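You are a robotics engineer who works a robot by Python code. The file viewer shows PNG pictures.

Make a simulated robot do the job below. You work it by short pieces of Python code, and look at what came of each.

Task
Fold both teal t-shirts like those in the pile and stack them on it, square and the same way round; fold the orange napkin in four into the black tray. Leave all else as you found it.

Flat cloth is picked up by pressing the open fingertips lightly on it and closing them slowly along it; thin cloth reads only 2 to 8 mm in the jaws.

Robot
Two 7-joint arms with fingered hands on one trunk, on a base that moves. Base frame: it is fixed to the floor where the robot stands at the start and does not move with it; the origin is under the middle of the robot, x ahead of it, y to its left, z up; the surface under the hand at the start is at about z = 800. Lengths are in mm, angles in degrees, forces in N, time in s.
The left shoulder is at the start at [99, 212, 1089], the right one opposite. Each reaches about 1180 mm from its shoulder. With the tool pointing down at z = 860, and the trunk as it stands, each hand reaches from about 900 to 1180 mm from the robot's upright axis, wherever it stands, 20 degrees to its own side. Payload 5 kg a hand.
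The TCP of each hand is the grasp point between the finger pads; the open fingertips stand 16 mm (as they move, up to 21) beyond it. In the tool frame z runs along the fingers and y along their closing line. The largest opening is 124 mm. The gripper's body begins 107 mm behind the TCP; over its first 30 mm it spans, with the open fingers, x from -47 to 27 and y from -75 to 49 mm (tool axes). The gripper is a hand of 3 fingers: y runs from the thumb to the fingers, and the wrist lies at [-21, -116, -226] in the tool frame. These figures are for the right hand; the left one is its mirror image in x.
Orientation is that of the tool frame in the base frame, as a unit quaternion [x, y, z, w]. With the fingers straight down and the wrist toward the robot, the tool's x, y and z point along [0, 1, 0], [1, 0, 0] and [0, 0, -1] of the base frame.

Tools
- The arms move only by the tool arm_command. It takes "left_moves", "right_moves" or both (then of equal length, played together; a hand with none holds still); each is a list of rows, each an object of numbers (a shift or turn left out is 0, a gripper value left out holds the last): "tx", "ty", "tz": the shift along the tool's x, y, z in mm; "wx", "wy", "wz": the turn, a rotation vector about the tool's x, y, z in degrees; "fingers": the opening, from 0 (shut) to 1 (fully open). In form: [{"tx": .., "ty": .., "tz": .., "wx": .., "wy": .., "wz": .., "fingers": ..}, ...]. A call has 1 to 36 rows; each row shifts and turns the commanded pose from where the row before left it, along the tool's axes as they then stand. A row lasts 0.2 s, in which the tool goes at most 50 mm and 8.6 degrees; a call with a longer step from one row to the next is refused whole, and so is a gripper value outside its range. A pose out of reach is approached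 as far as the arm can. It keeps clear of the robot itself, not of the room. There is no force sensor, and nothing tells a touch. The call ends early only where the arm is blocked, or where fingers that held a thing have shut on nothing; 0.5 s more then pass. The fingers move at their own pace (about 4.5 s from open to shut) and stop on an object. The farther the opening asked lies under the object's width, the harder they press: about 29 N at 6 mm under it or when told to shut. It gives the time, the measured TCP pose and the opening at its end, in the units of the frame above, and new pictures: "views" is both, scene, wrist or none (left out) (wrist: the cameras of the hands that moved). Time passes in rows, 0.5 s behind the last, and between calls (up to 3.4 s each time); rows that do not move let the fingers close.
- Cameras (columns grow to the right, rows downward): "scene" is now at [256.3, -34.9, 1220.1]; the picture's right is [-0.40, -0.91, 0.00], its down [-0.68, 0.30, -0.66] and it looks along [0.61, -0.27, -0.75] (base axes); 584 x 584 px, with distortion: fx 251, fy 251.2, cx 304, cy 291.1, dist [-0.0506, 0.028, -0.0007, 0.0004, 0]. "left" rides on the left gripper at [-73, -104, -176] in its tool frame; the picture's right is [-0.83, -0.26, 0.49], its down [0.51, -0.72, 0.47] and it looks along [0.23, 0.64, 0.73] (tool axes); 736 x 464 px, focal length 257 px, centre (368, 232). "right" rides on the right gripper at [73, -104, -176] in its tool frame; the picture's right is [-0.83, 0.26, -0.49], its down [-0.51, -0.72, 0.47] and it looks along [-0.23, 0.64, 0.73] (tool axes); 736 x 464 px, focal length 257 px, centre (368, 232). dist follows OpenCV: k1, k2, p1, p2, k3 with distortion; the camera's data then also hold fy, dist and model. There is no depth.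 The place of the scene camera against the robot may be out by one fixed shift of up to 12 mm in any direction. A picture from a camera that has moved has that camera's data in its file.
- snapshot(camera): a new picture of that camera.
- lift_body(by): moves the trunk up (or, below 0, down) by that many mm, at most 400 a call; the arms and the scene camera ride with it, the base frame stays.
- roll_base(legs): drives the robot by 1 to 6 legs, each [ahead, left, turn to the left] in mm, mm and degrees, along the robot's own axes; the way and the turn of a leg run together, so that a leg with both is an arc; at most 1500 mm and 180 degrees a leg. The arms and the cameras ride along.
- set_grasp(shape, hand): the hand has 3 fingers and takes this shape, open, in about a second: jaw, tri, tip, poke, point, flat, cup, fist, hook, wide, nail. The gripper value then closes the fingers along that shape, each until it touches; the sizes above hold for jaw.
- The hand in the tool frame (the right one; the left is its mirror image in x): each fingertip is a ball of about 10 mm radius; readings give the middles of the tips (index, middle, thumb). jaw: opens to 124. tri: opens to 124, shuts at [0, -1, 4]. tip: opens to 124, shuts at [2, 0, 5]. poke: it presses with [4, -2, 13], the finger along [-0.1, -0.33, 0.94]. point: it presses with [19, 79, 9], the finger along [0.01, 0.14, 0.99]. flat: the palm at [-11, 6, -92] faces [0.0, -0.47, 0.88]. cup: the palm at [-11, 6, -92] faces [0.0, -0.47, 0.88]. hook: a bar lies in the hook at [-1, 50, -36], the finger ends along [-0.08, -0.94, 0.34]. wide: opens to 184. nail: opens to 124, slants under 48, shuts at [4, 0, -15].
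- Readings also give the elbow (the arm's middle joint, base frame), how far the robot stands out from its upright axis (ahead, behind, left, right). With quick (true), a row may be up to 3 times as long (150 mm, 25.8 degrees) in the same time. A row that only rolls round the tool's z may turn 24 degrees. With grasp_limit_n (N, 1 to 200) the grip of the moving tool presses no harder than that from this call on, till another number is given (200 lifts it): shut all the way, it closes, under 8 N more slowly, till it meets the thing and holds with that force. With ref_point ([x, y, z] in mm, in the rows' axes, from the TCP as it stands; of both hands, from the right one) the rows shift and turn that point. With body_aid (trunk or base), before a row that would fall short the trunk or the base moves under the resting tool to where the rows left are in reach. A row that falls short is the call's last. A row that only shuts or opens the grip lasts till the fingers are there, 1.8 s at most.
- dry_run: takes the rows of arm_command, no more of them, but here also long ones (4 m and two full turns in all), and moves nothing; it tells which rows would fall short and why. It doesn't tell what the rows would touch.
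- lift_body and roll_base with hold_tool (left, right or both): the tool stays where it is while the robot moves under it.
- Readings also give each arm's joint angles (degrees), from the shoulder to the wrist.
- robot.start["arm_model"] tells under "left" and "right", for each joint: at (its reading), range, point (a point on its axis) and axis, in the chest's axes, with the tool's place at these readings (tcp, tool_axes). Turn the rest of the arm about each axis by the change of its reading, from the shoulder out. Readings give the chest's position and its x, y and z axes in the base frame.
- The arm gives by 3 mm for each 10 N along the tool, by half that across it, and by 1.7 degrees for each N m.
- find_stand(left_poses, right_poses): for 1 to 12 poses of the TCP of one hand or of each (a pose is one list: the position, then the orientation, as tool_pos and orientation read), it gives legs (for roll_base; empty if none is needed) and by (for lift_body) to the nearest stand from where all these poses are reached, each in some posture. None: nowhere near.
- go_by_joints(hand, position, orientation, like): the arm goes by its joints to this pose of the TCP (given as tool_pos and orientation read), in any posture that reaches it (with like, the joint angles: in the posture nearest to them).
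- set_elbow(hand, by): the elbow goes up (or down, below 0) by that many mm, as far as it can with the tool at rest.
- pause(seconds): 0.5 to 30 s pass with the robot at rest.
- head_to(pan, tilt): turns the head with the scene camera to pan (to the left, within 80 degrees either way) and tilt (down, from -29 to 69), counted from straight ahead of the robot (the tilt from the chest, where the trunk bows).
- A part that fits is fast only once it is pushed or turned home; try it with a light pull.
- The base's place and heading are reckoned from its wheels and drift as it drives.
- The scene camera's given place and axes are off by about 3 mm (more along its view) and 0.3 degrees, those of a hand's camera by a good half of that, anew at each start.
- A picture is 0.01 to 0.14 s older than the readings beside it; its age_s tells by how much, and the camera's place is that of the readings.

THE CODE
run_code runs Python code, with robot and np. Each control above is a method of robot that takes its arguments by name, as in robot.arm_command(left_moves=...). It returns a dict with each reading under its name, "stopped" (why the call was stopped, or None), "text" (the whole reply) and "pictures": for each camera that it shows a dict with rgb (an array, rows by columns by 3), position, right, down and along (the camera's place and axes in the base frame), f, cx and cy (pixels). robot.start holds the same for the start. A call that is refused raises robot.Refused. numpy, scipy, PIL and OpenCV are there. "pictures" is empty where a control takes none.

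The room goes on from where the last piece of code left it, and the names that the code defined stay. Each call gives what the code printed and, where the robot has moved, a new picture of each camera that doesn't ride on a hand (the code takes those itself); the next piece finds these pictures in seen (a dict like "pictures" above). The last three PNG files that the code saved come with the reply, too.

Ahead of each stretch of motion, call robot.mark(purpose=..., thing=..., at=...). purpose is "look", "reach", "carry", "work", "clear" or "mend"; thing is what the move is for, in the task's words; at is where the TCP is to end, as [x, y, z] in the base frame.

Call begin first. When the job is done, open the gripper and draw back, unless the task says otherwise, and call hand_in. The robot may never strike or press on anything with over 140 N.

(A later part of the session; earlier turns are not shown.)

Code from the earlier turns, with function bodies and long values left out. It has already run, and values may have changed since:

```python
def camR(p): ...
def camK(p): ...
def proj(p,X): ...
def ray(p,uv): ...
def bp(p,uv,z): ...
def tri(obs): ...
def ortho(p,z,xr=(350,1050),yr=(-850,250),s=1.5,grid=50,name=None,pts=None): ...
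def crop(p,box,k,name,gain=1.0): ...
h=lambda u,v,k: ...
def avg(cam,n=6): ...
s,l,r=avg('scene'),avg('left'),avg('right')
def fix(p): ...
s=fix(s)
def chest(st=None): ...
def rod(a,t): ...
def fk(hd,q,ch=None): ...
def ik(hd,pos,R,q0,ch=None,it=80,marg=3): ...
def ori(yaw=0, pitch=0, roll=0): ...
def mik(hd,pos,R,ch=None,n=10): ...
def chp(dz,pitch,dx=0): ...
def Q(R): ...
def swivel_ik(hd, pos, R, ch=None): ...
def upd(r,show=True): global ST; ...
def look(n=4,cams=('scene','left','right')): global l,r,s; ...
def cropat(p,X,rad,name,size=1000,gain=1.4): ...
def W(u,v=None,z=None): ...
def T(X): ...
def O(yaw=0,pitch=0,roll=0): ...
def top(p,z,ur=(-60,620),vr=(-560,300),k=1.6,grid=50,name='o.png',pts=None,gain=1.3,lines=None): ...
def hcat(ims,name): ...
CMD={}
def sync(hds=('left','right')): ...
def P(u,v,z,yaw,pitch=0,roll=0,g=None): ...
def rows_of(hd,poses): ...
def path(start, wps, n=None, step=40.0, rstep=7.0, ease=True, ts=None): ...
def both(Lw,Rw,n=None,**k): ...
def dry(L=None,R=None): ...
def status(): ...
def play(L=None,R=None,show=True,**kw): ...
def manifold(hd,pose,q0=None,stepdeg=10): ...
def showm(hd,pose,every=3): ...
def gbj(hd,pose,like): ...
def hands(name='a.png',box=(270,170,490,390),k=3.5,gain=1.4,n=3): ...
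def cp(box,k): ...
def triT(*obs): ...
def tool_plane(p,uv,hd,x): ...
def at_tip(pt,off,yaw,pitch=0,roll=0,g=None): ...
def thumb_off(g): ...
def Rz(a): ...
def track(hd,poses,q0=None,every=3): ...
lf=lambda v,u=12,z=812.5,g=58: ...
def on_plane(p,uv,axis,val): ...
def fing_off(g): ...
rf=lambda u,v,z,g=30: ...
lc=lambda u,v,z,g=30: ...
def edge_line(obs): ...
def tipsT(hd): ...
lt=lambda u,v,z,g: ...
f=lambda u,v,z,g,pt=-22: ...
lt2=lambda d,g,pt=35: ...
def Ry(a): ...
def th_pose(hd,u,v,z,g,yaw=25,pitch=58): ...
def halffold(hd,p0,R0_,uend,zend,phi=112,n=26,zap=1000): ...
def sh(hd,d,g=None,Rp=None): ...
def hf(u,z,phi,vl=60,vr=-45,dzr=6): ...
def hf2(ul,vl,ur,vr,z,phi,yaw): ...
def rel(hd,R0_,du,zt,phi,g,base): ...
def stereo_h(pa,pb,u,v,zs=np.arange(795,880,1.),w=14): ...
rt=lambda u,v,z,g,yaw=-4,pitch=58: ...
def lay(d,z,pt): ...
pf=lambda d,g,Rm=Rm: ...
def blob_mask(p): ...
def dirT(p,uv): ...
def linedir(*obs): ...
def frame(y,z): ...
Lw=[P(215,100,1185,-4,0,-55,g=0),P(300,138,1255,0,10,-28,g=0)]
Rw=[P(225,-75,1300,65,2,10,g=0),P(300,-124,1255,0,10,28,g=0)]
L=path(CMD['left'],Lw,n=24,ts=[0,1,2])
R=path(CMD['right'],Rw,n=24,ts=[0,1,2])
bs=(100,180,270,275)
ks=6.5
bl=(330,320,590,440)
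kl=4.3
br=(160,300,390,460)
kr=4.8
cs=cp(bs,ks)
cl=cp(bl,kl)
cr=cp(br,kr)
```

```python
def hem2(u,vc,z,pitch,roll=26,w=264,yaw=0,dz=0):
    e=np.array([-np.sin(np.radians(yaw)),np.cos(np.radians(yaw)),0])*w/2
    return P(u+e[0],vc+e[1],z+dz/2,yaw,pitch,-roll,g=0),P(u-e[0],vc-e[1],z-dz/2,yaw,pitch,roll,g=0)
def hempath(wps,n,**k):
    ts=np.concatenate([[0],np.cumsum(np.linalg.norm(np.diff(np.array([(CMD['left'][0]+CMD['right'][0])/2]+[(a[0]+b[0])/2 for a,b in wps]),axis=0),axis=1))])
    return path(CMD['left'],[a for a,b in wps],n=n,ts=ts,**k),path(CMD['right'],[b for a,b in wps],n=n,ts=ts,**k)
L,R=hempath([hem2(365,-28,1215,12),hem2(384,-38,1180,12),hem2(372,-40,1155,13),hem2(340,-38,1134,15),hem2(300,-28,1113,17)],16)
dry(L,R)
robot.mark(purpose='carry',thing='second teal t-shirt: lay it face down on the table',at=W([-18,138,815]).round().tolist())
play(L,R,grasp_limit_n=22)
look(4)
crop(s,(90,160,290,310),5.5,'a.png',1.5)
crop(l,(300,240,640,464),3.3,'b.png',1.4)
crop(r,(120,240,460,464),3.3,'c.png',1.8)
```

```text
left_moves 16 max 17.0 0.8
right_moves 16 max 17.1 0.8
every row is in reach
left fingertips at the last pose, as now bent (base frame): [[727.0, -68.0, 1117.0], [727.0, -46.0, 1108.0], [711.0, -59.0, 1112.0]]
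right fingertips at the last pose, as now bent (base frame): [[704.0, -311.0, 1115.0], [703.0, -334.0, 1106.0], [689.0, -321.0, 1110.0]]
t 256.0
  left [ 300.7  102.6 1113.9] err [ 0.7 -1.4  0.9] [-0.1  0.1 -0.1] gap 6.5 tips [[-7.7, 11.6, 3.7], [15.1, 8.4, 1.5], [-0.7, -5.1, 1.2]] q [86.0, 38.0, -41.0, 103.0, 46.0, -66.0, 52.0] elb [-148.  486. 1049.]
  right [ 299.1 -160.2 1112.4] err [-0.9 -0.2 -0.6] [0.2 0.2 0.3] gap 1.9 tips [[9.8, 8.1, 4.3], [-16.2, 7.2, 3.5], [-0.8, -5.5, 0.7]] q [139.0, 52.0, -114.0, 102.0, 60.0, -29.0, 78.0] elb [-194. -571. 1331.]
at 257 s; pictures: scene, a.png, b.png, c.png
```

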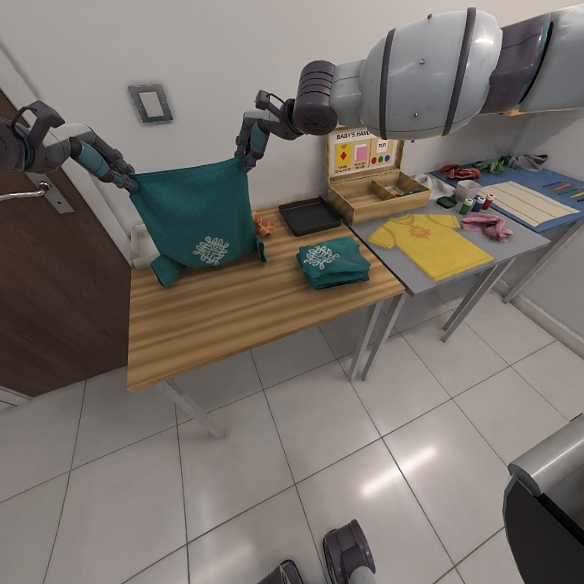

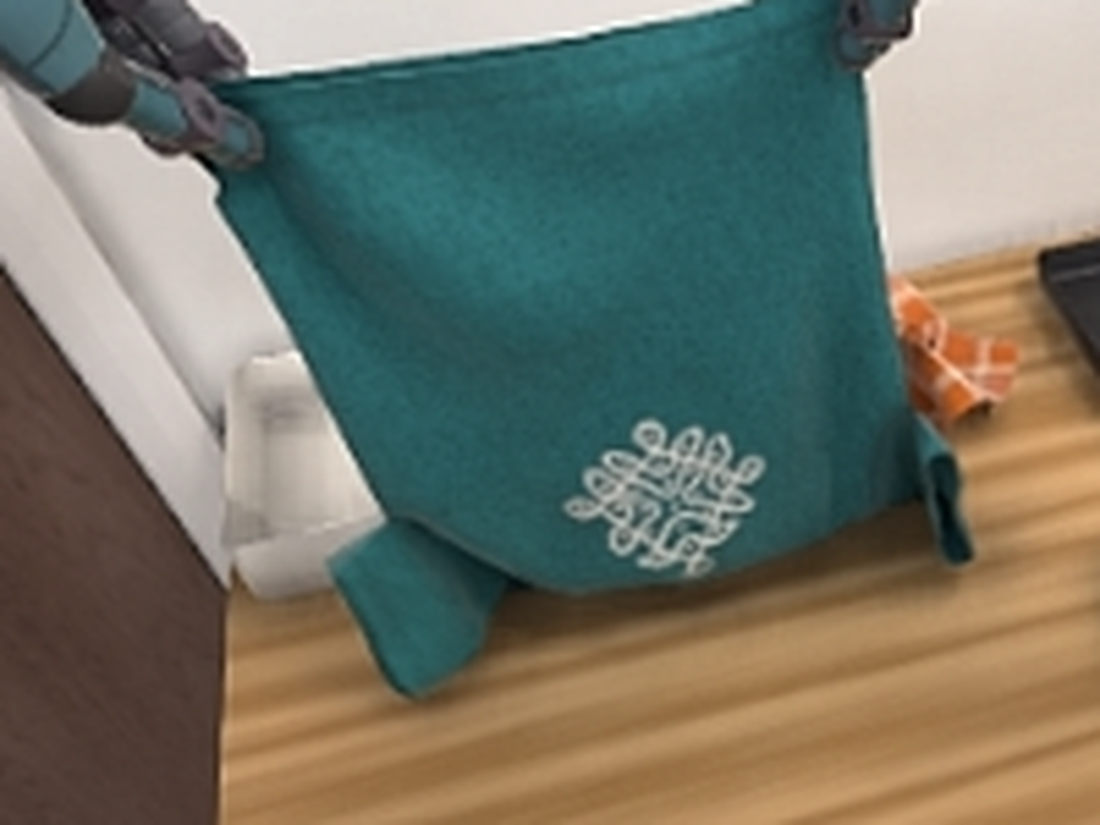

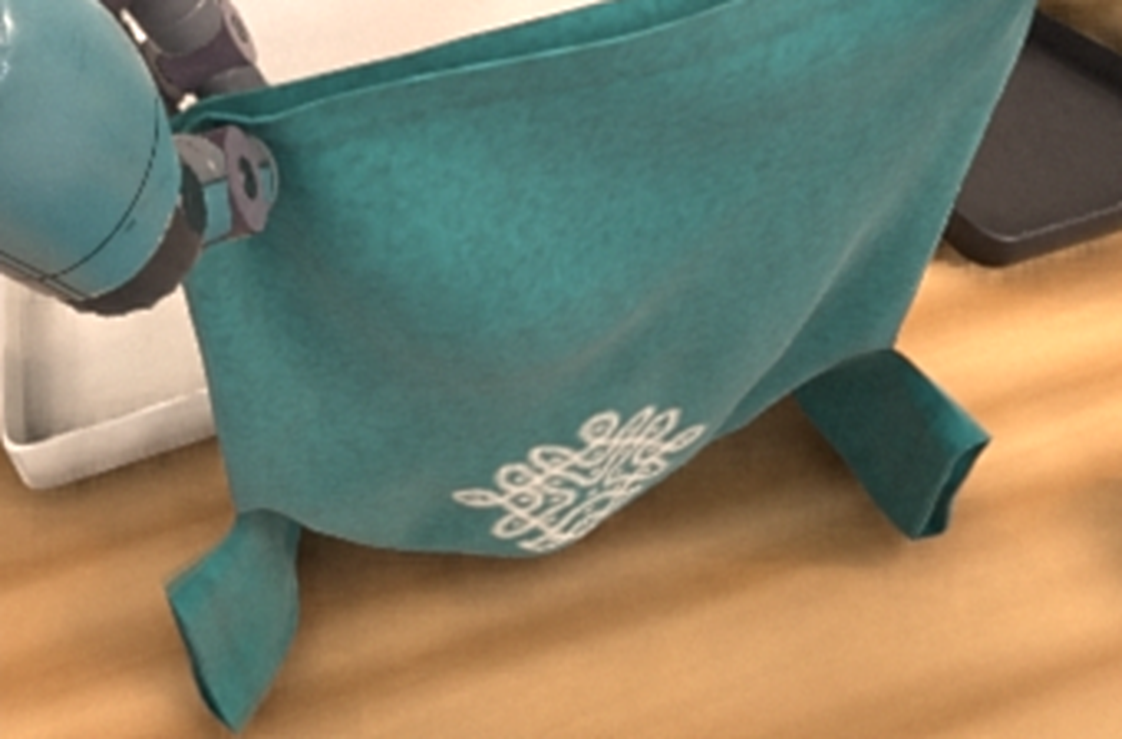

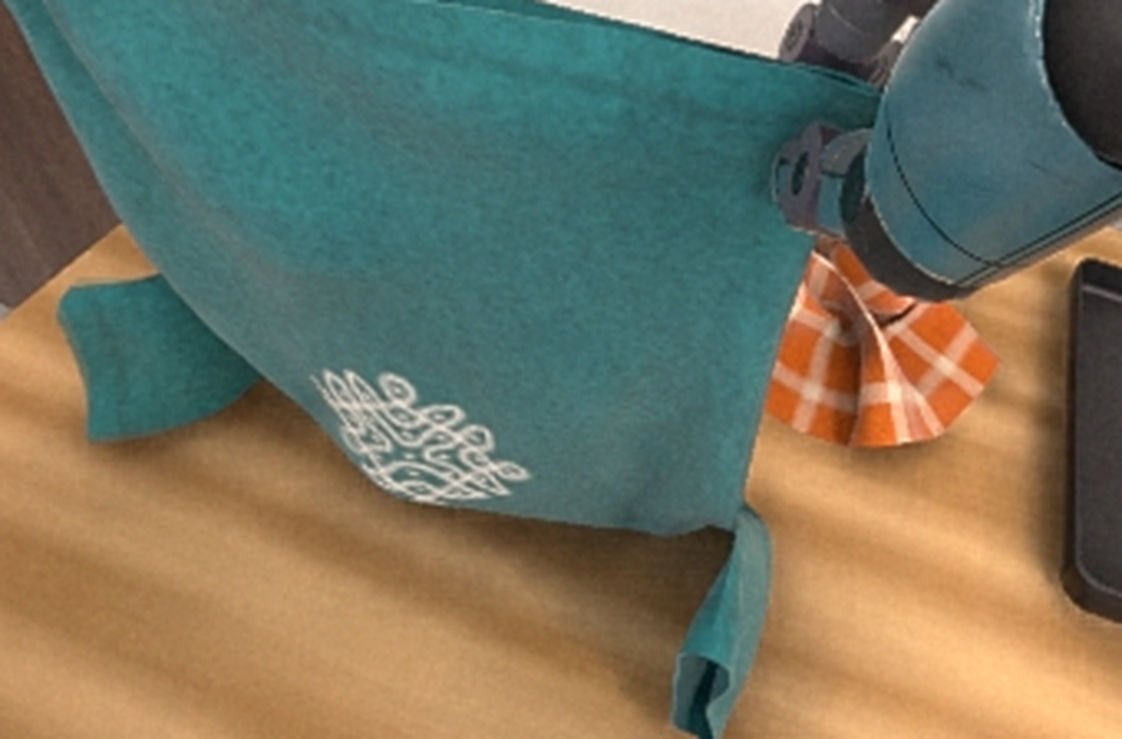

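```python
cs=cp((90,160),5.5);cl=cp((300,240),3.3);cr=cp((120,240),3.3)
print('Rcuff top',triT((s,cs(938,455)),(l,cl(985,440)),(r,cr(698,657))))
print('Rcuff bot',triT((s,cs(960,565)),(l,cl(925,538))))
print('Rarmpit',triT((s,cs(915,412)),(l,cl(892,348)),(r,cr(745,503))))
print('Lcuff top',triT((s,cs(327,562)),(l,cl(166,590)),(r,cr(65,295))))
print('Lcuff bot',triT((s,cs(410,697)),(l,cl(235,730)),(r,cr(90,442))))
print('Larmpit',triT((s,cs(388,520)),(l,cl(238,515))))
```

```text
Rcuff top (array([ 261., -158.,  899.]), [0.4, 1.3, 2.1])
Rcuff bot (array([ 260.7, -161.1,  816.2]), [0.1, 0.2])
Rarmpit (array([ 307.1, -158.6,  899.1]), [0.9, 5.6, 7.3])
Lcuff top (array([307.2, 157.6, 895.1]), [0.5, 2.0, 1.5])
Lcuff bot (array([284.1, 149.5, 814.1]), [0.4, 2.5, 2.7])
Larmpit (array([318.3, 124.2, 904.4]), [0.1, 0.2])
at 257 s; pictures: none, as the robot has not moved
```

```python
L,R=hempath([hem2(288,-24,1099,18),hem2(262,-2,1081,20),hem2(222,20,1058,24)],8)
play(L,R,grasp_limit_n=22)
look(4)
crop(s,(90,160,290,310),5.5,'a.png',1.5)
crop(l,(300,240,640,464),3.3,'b.png',1.4)
crop(r,(120,240,460,464),3.3,'c.png',1.8)
```

```text
t 259.8
  left [ 222.3  151.3 1058.9] err [ 0.3 -0.7  0.9] [-0.1  0.1  0.1] gap 6.5 tips [[-7.7, 11.6, 3.7], [15.1, 8.4, 1.5], [-0.7, -5.1, 1.2]] q [71.0, 49.0, -36.0, 117.0, 39.0, -56.0, 56.0] elb [-248.  556. 1011.]
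  right [ 221.  -111.9 1058.4] err [-1.   0.1  0.4] [ 0.2  0.1 -0.1] gap 1.9 tips [[8.9, 7.8, 4.7], [-16.2, 7.2, 3.5], [-0.8, -5.5, 0.7]] q [126.0, 57.0, -106.0, 118.0, 26.0, -39.0, 102.0] elb [-206. -593. 1264.]
at 260 s; pictures: scene, a.png, b.png, c.png
```

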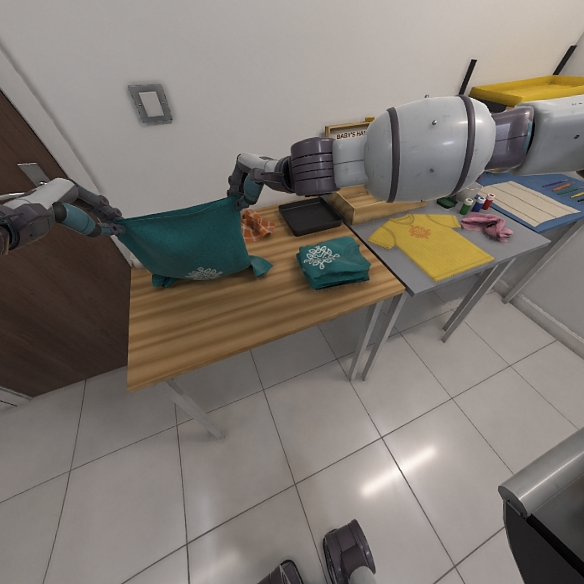

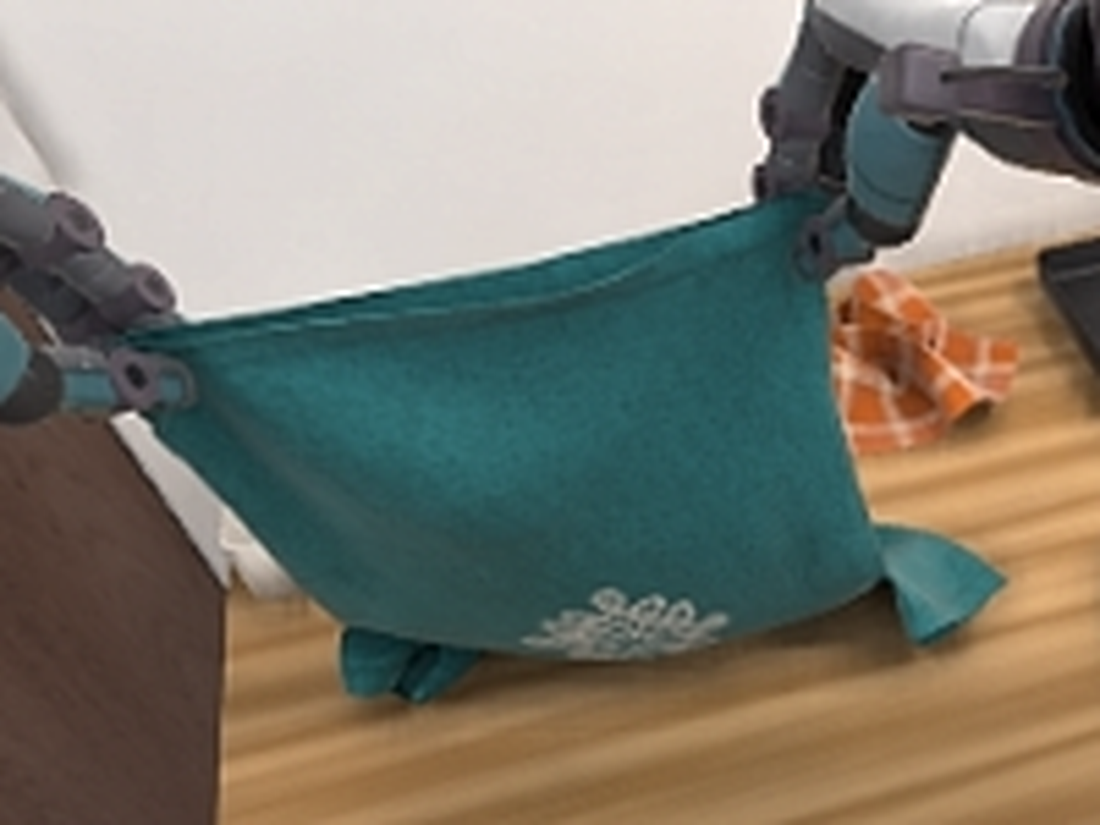

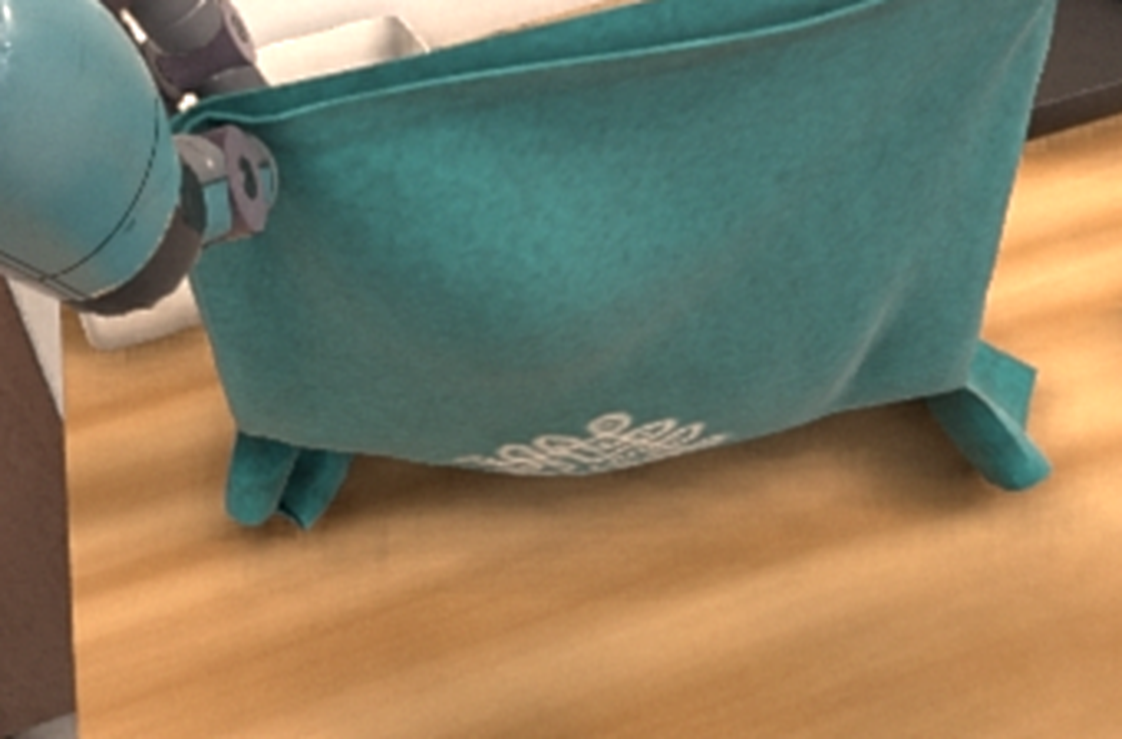

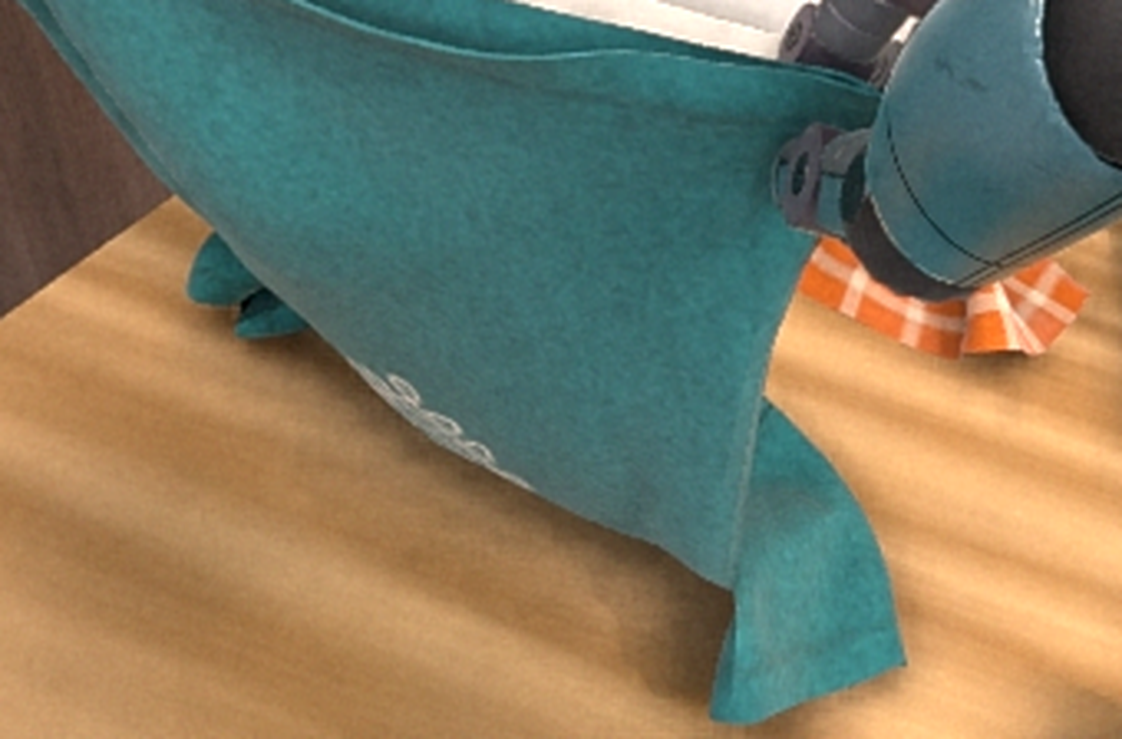

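```python
robot.mark(purpose='mend',thing='left sleeve of the second teal t-shirt, caught under the body',at=W([250,138,1105]).round().tolist())
L=path(CMD['left'],[P(255,138,1106,-6,20,-30,g=0)],n=6);R=path(CMD['right'],[P(226,-119,1058,-6,24,22,g=0)],n=6)
print(np.linalg.norm(L[-1][0]-R[-1][0]))
play(L,R,grasp_limit_n=22)
look(4)
crop(s,(90,160,290,310),5.5,'a.png',1.5)
crop(l,(300,240,640,464),3.3,'b.png',1.4)
crop(r,(120,240,460,464),3.3,'c.png',1.8)
```

```text
263.04752422328556
t 261.7
  left [ 255.9  137.  1106.7] err [ 0.9 -1.   0.7] [ 0.1 -0.1  0.2] gap 6.5 tips [[-7.7, 11.6, 3.7], [15.1, 8.4, 1.5], [-0.7, -5.1, 1.2]] q [80.0, 46.0, -38.0, 108.0, 57.0, -56.0, 45.0] elb [-205.  541. 1042.]
  right [ 225.2 -119.5 1057.7] err [-0.8 -0.5 -0.3] [0.3 0.1 0.1] gap 1.9 tips [[10.3, 8.3, 4.5], [-16.2, 7.2, 3.5], [-0.8, -5.5, 0.7]] q [126.0, 54.0, -105.0, 120.0, 25.0, -51.0, 104.0] elb [-192. -582. 1269.]
at 262 s; pictures: scene, a.png, b.png, c.png
```

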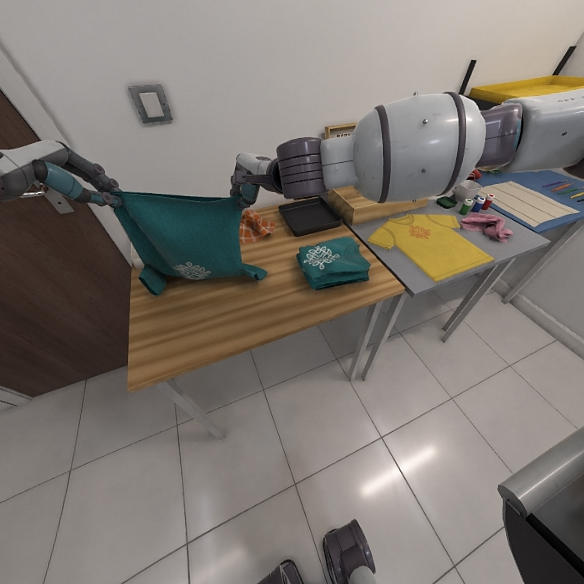

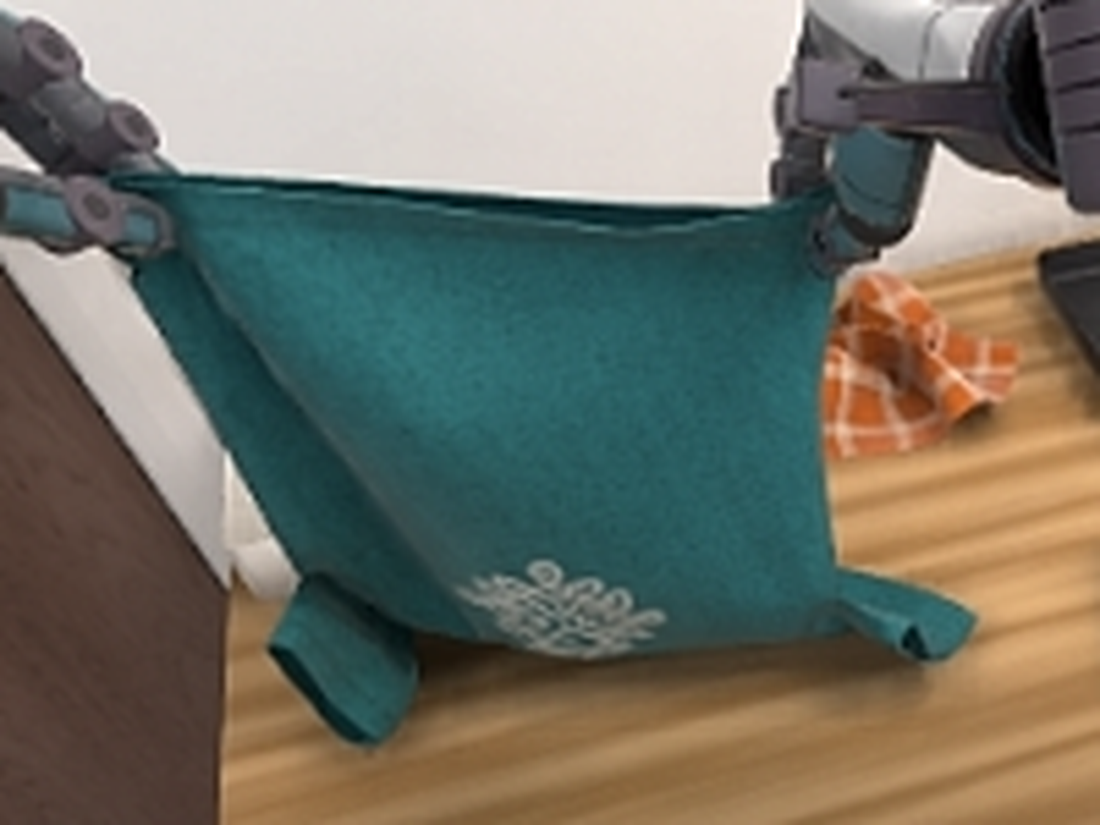

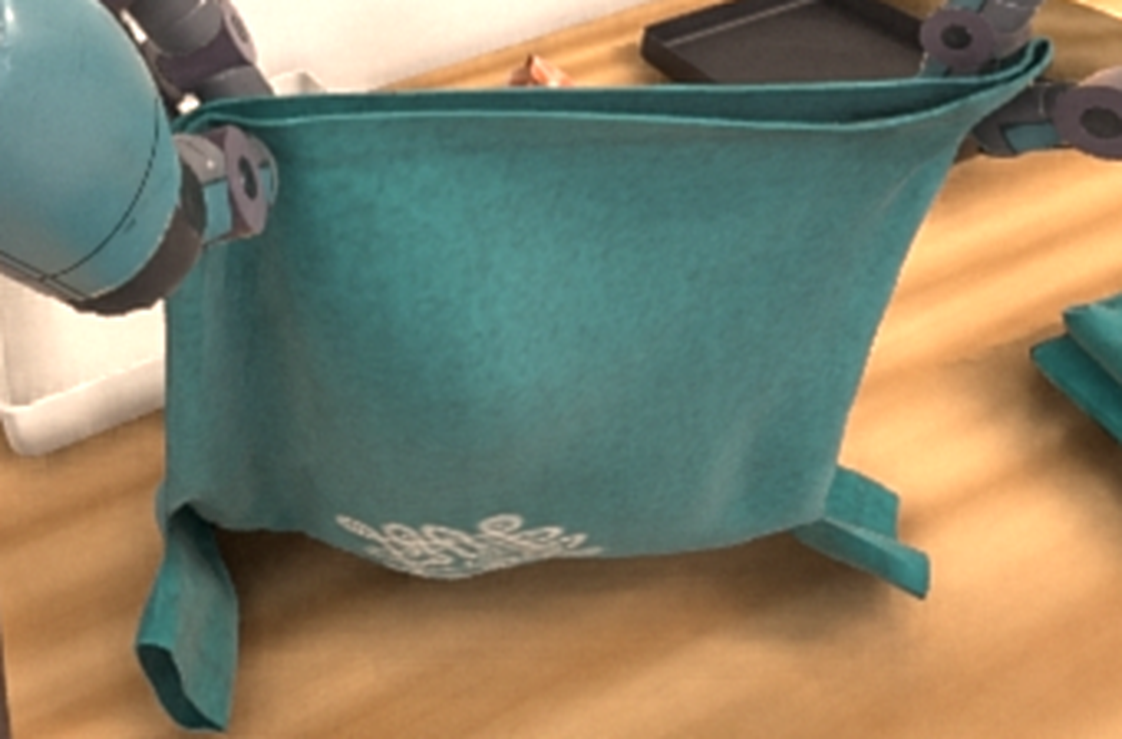

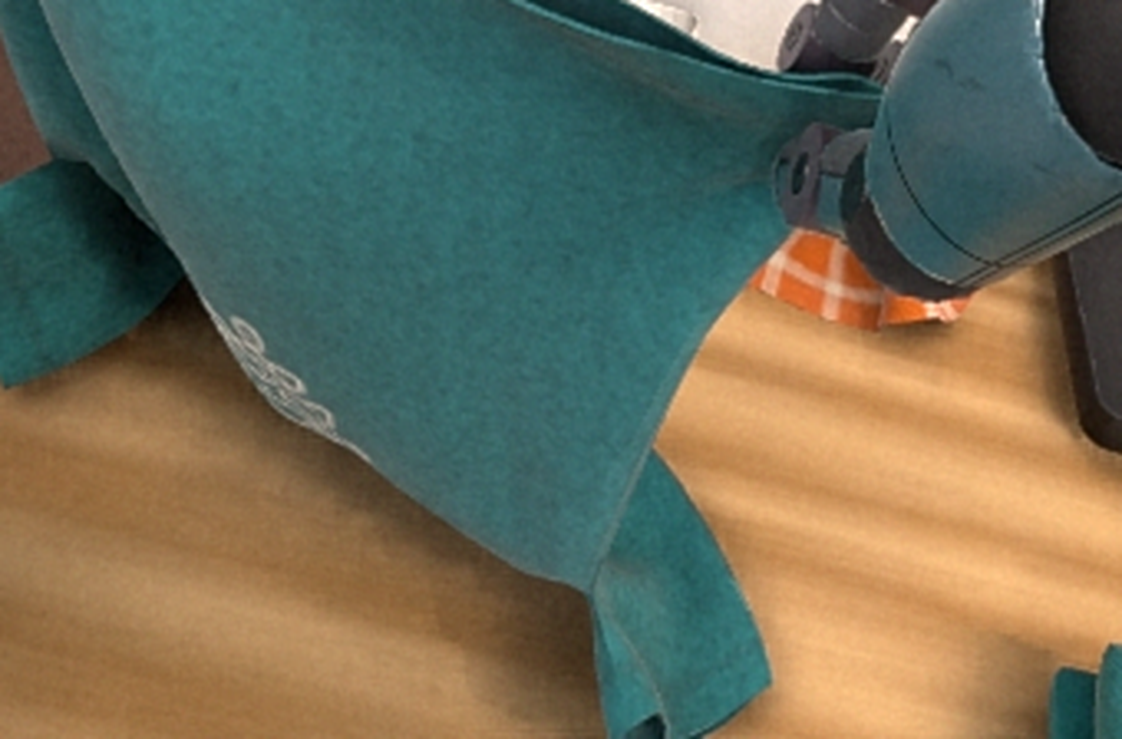

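```python
robot.mark(purpose='carry',thing='second teal t-shirt: lay it face down on the table',at=W([-18,138,815]).round().tolist())
L,R=hempath([hem2(226,2,1066,22,dz=24,yaw=-4,w=262),hem2(205,-6,1050,25)],7)
play(L,R,grasp_limit_n=22)
look(4)
crop(s,(90,160,290,310),5.5,'a.png',1.5)
crop(l,(300,240,640,464),3.3,'b.png',1.4)
crop(r,(120,240,460,464),3.3,'c.png',1.8)
```

```text
t 264.1
  left [ 205.2  125.3 1051.2] err [ 0.2 -0.7  1.2] [-0.2 -0.  -0. ] gap 6.5 tips [[-7.7, 11.6, 3.7], [15.1, 8.4, 1.5], [-0.7, -5.1, 1.2]] q [70.0, 48.0, -38.0, 120.0, 34.0, -57.0, 60.0] elb [-248.  549. 1001.]
  right [ 204.2 -138.3 1050.3] err [-0.8 -0.3  0.3] [ 0.1 -0.1  0.2] gap 2.0 tips [[9.8, 7.9, 3.4], [-16.2, 7.2, 3.5], [-0.8, -5.5, 0.7]] q [125.0, 61.0, -106.0, 120.0, 23.0, -37.0, 102.0] elb [-235. -613. 1256.]
at 265 s; pictures: scene, a.png, b.png, c.png
```

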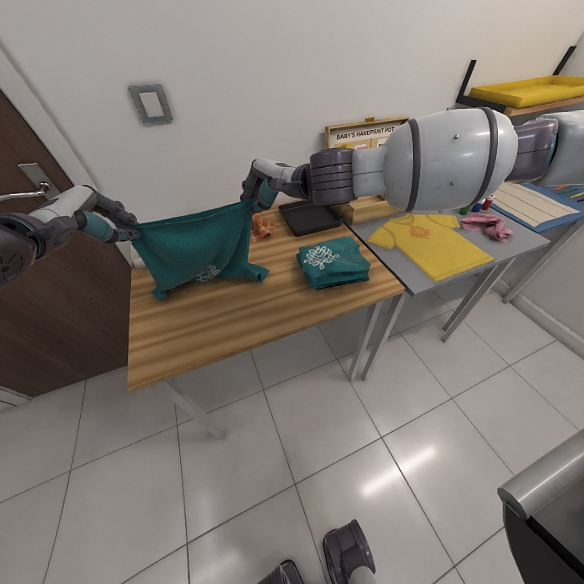

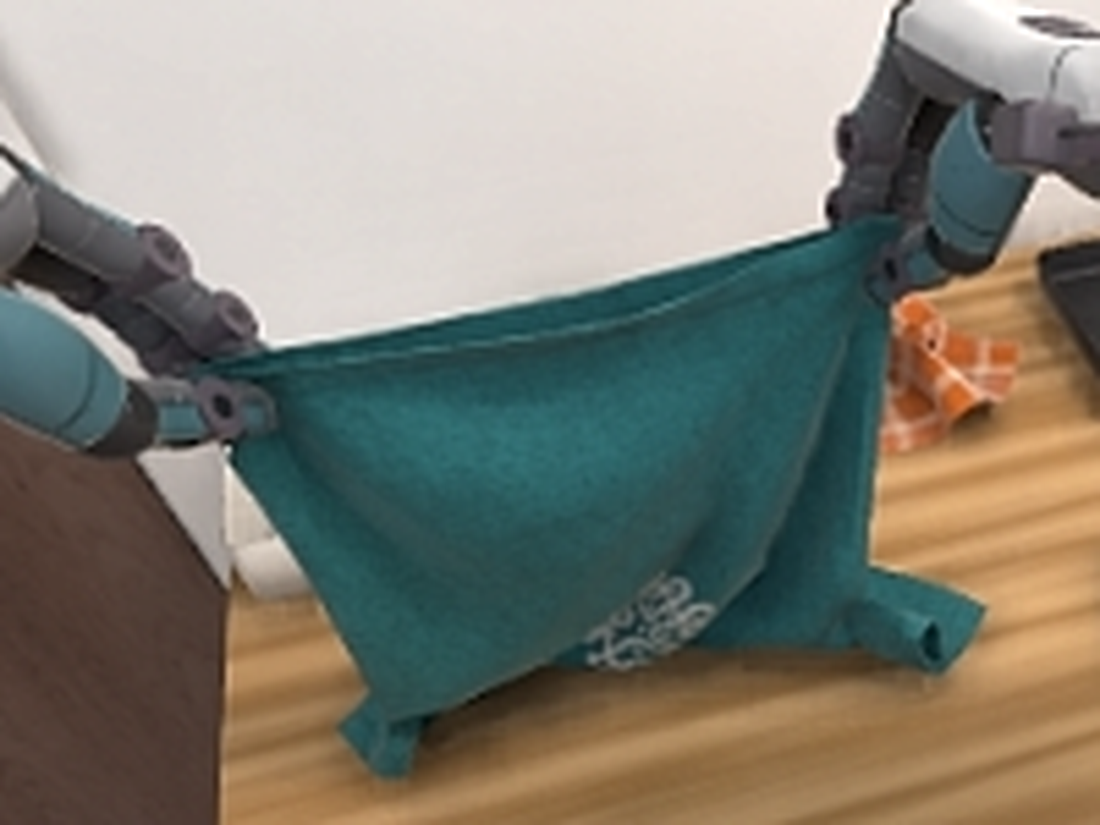

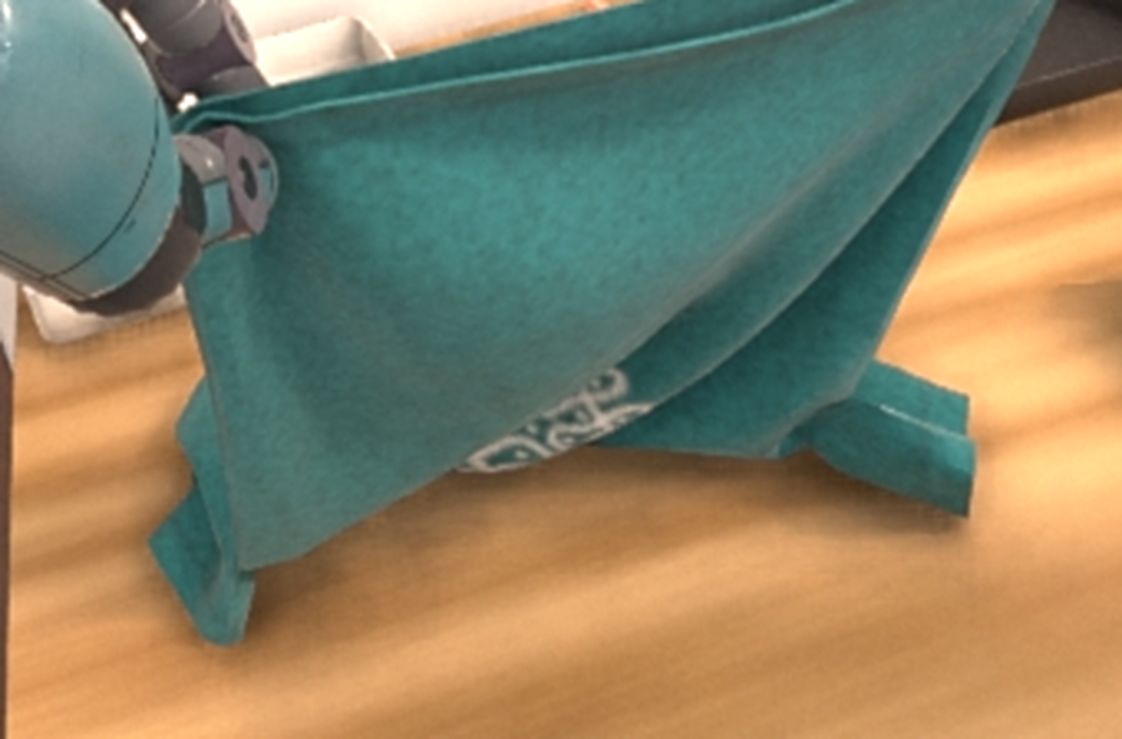

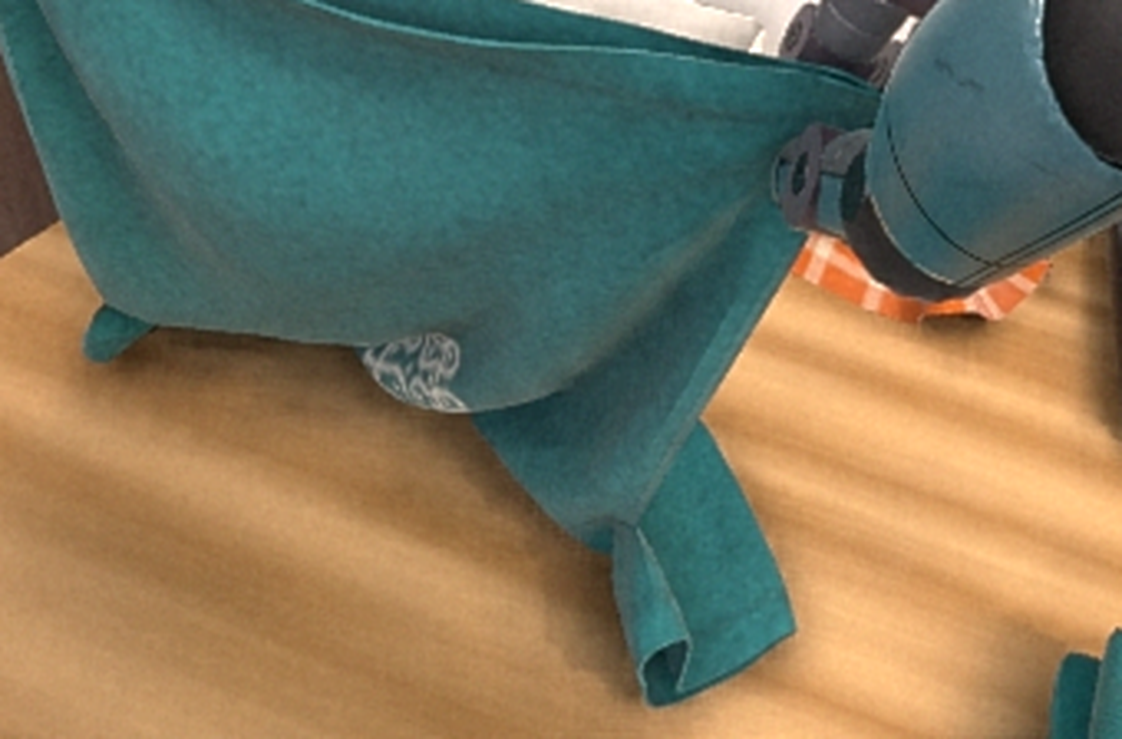

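```python
L,R=hempath([hem2(128,0,998,33,25),hem2(55,6,925,43,23),hem2(15,8,872,50,22)],12)
dry(L,R)
play(L,R,grasp_limit_n=22)
look(4)
top(s,803,ur=(-60,450),vr=(-320,280),k=1.8,name='a.png',gain=1.5)
crop(l,(200,100,640,420),2.5,'b.png',1.4)
crop(r,(96,100,536,420),2.5,'c.png',1.8)
```

```text
left_moves 12 max 25.0 2.6
right_moves 12 max 25.0 2.6
every row is in reach
left fingertips at the last pose, as now bent (base frame): [[442.0, -9.0, 882.0], [446.0, 13.0, 874.0], [431.0, 0.0, 869.0]]
right fingertips at the last pose, as now bent (base frame): [[419.0, -252.0, 878.0], [423.0, -277.0, 872.0], [410.0, -263.0, 867.0]]
t 267.6
  left [ 15.9 140.4 872.8] err [0.9 0.4 0.8] [0.1 0.  0.2] gap 6.4 tips [[-7.7, 11.6, 3.7], [15.1, 8.4, 1.5], [-0.6, -6.0, 1.2]] q [13.0, 40.0, -20.0, 134.0, -34.0, -25.0, 76.0] elb [-563.  512.  864.]
  right [  13.3 -124.4  872.7] err [-1.7 -0.4  0.7] [-0.1  0.2  0.3] gap 1.9 tips [[9.8, 7.9, 3.4], [-16.2, 7.2, 3.5], [-0.8, -5.5, 0.7]] q [86.0, 64.0, -109.0, 134.0, -54.0, -66.0, 126.0] elb [-296. -626. 1096.]
at 268 s; pictures: scene, a.png, b.png, c.png
```

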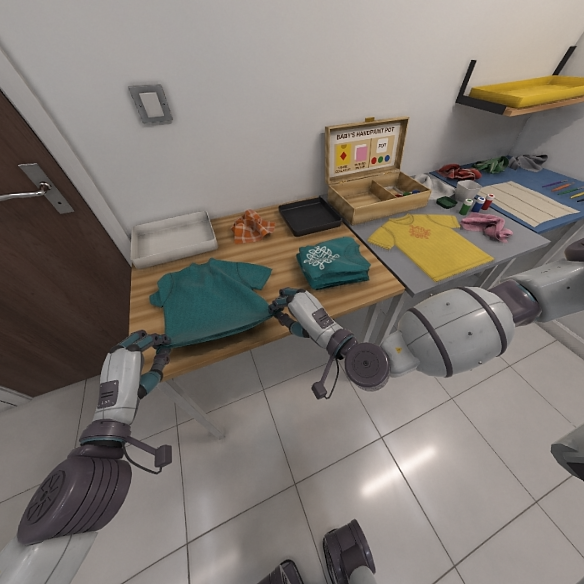

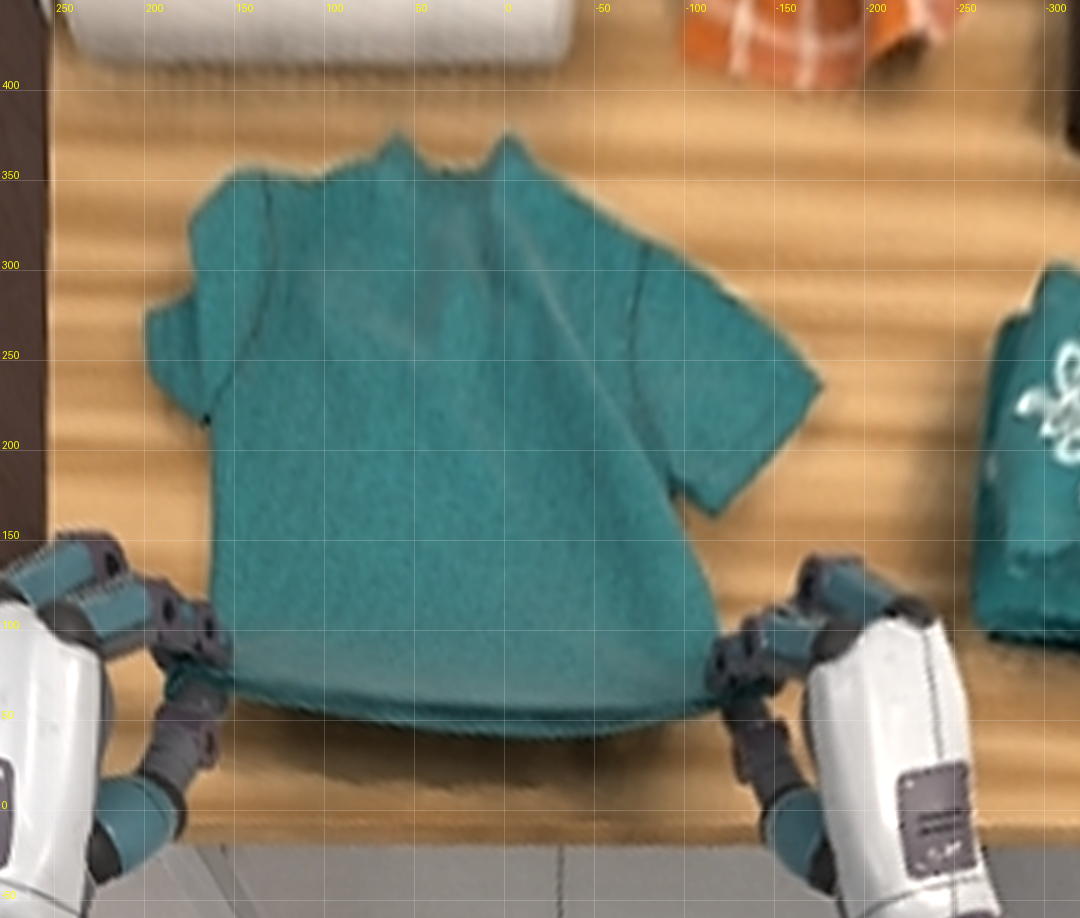

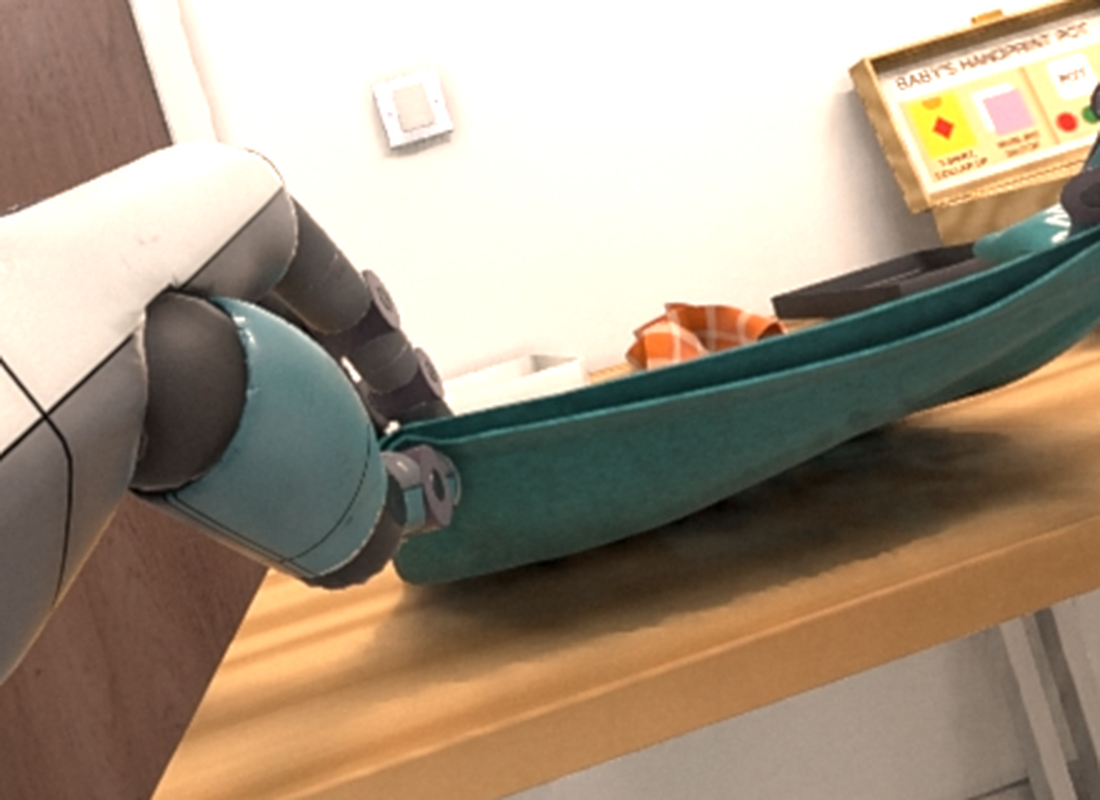

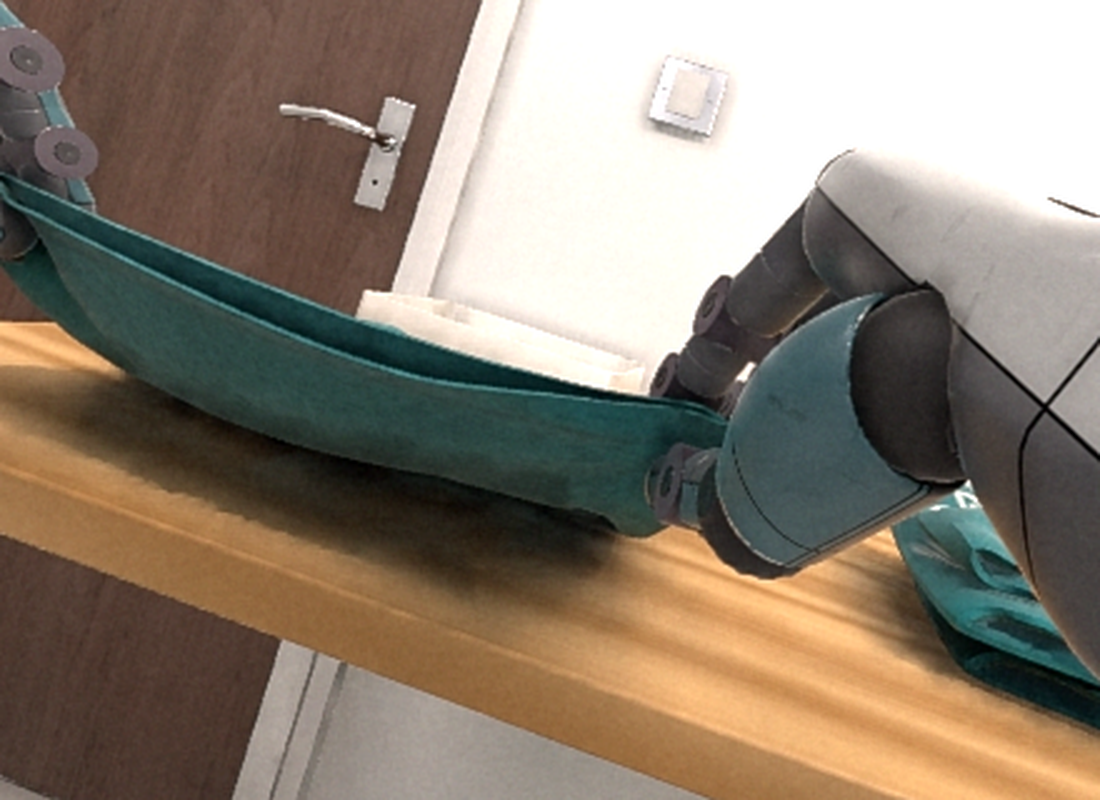

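```python
L,R=hempath([hem2(-6,7,840,54,18,w=266),hem2(-19,6,813,56,14,w=268)],6)
# left: open with fingers fixed, withdraw, swing over to the left sleeve
p,Rm,_=L[-1]
op=[(p-Rm[:,1]*g/2*0.8,Rm,g) for g in (12,26)]
q=op[-1]
L2=op+path(q,[(q[0]+np.array([-40,6,8]),Rm,34),P(-40,170,890,-10,45,-10,g=40),P(120,200,935,-55,25,0,g=40),P(225,170,895,-90,15,0,g=40)],n=20)
R2=[R[-1]]*len(L2)
track('left',L+L2,every=5);dry(L+L2,R+R2)
```

```text
0 True [11, 39, -19, 134, -36, -24, 76] m 10 elb [-574.  503.  859.] wr [-218.  242.  906.]
5 True [0, 19, -11, 129, -57, -10, 76] m 14 elb [-678.  362.  815.] wr [-261.  215.  836.]
10 True [-3, 33, -13, 137, -51, -19, 77] m 7 elb [-679.  463.  866.] wr [-296.  240.  880.]
11 False [2, 45, -15, 141, -36, -28, 73] m 3 elb [-616.  543.  907.] wr [-276.  260.  932.]
12 False [6, 49, -13, 141, -19, -28, 63] m 3 elb [-585.  568.  924.] wr [-249.  282.  959.]
13 False [11, 57, -14, 141, -10, -28, 61] m 3 elb [-543.  608.  967.] wr [-226.  299.  986.]
15 True [29, 71, -26, 136, 7, -22, 58] m 8 elb [-461.  657. 1059.] wr [-162.  333. 1025.]
20 True [92, 70, -77, 112, 107, -25, -34] m 31 elb [-314.  647. 1153.] wr [  32.  378. 1092.]
25 True [93, 50, -69, 84, 121, -60, -66] m 42 elb [-191.  557. 1103.] wr [ 204.  358. 1091.]
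27 True [94, 44, -68, 76, 121, -68, -72] m 43 elb [-158.  521. 1095.] wr [ 246.  340. 1083.]
left_moves 28 max 39.8 5.5
right_moves 28 max 14.8 2.2
every row is in reach
left fingertips at the last pose, as now bent (base frame): [[637.0, 2.0, 895.0], [660.0, 5.0, 896.0], [645.0, 20.0, 893.0]]
right fingertips at the last pose, as now bent (base frame): [[385.0, -253.0, 819.0], [387.0, -279.0, 815.0], [376.0, -264.0, 808.0]]
at 268 s; pictures: scene
```

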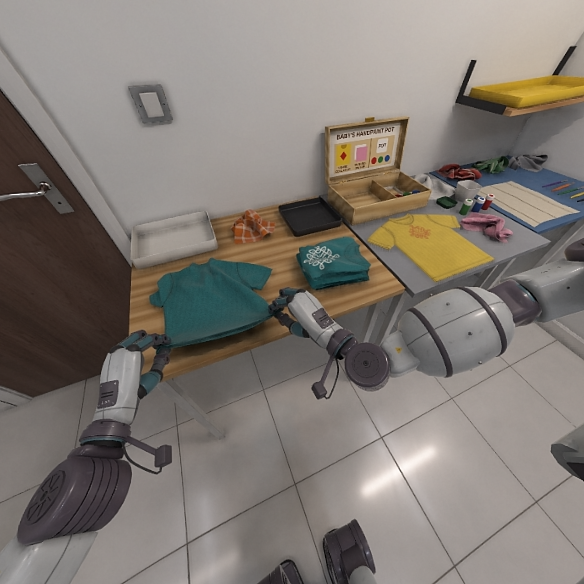

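```python
L2=op+path(q,[(q[0]+np.array([-20,40,6]),Rm,34),P(-15,205,885,-10,45,-10,g=40),P(120,205,930,-55,25,0,g=40),P(225,170,895,-90,15,0,g=40)],n=18)
dry(L+L2,R+[R[-1]]*len(L2))
play(L,R,grasp_limit_n=22,show=False)
robot.mark(purpose='reach',thing='left sleeve of the second teal t-shirt, to draw it out flat',at=W([250,165,822]).round().tolist())
play(L2,None)
look(4)
top(s,803,ur=(-60,450),vr=(-320,280),k=1.8,name='a.png',gain=1.5)
top(l,805,ur=(60,430),vr=(-200,280),k=2.3,name='b.png',gain=1.3)
crop(r,(96,100,536,420),2.5,'c.png',1.8)
```

```text
left_moves 26 max 42.5 6.2
right_moves 26 max 14.8 2.2
every row is in reach
left fingertips at the last pose, as now bent (base frame): [[637.0, 2.0, 895.0], [660.0, 5.0, 896.0], [645.0, 20.0, 893.0]]
right fingertips at the last pose, as now bent (base frame): [[385.0, -253.0, 819.0], [387.0, -279.0, 815.0], [376.0, -264.0, 808.0]]
t 275.7
  left [224.8 169.4 896. ] err [-0.2 -0.6  1. ] [-0.1 -0.  -0.3] gap 39.2 tips [[-7.9, 30.3, 5.3], [15.4, 30.0, 5.9], [0.2, -31.3, 4.4]] q [91.0, 43.0, -64.0, 76.0, 118.0, -70.0, -71.0] elb [-160.  515. 1081.]
  right [ -20.5 -128.4  813.7] err [-1.5 -0.4  0.7] [-0.1  0.   0.1] gap 2.0 tips [[9.8, 7.9, 3.4], [-16.2, 7.2, 3.5], [-0.8, -5.5, 0.7]] q [78.0, 57.0, -113.0, 129.0, -65.0, -81.0, 122.0] elb [-286. -597. 1040.]
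at 276 s; pictures: scene, a.png, b.png, c.png
```

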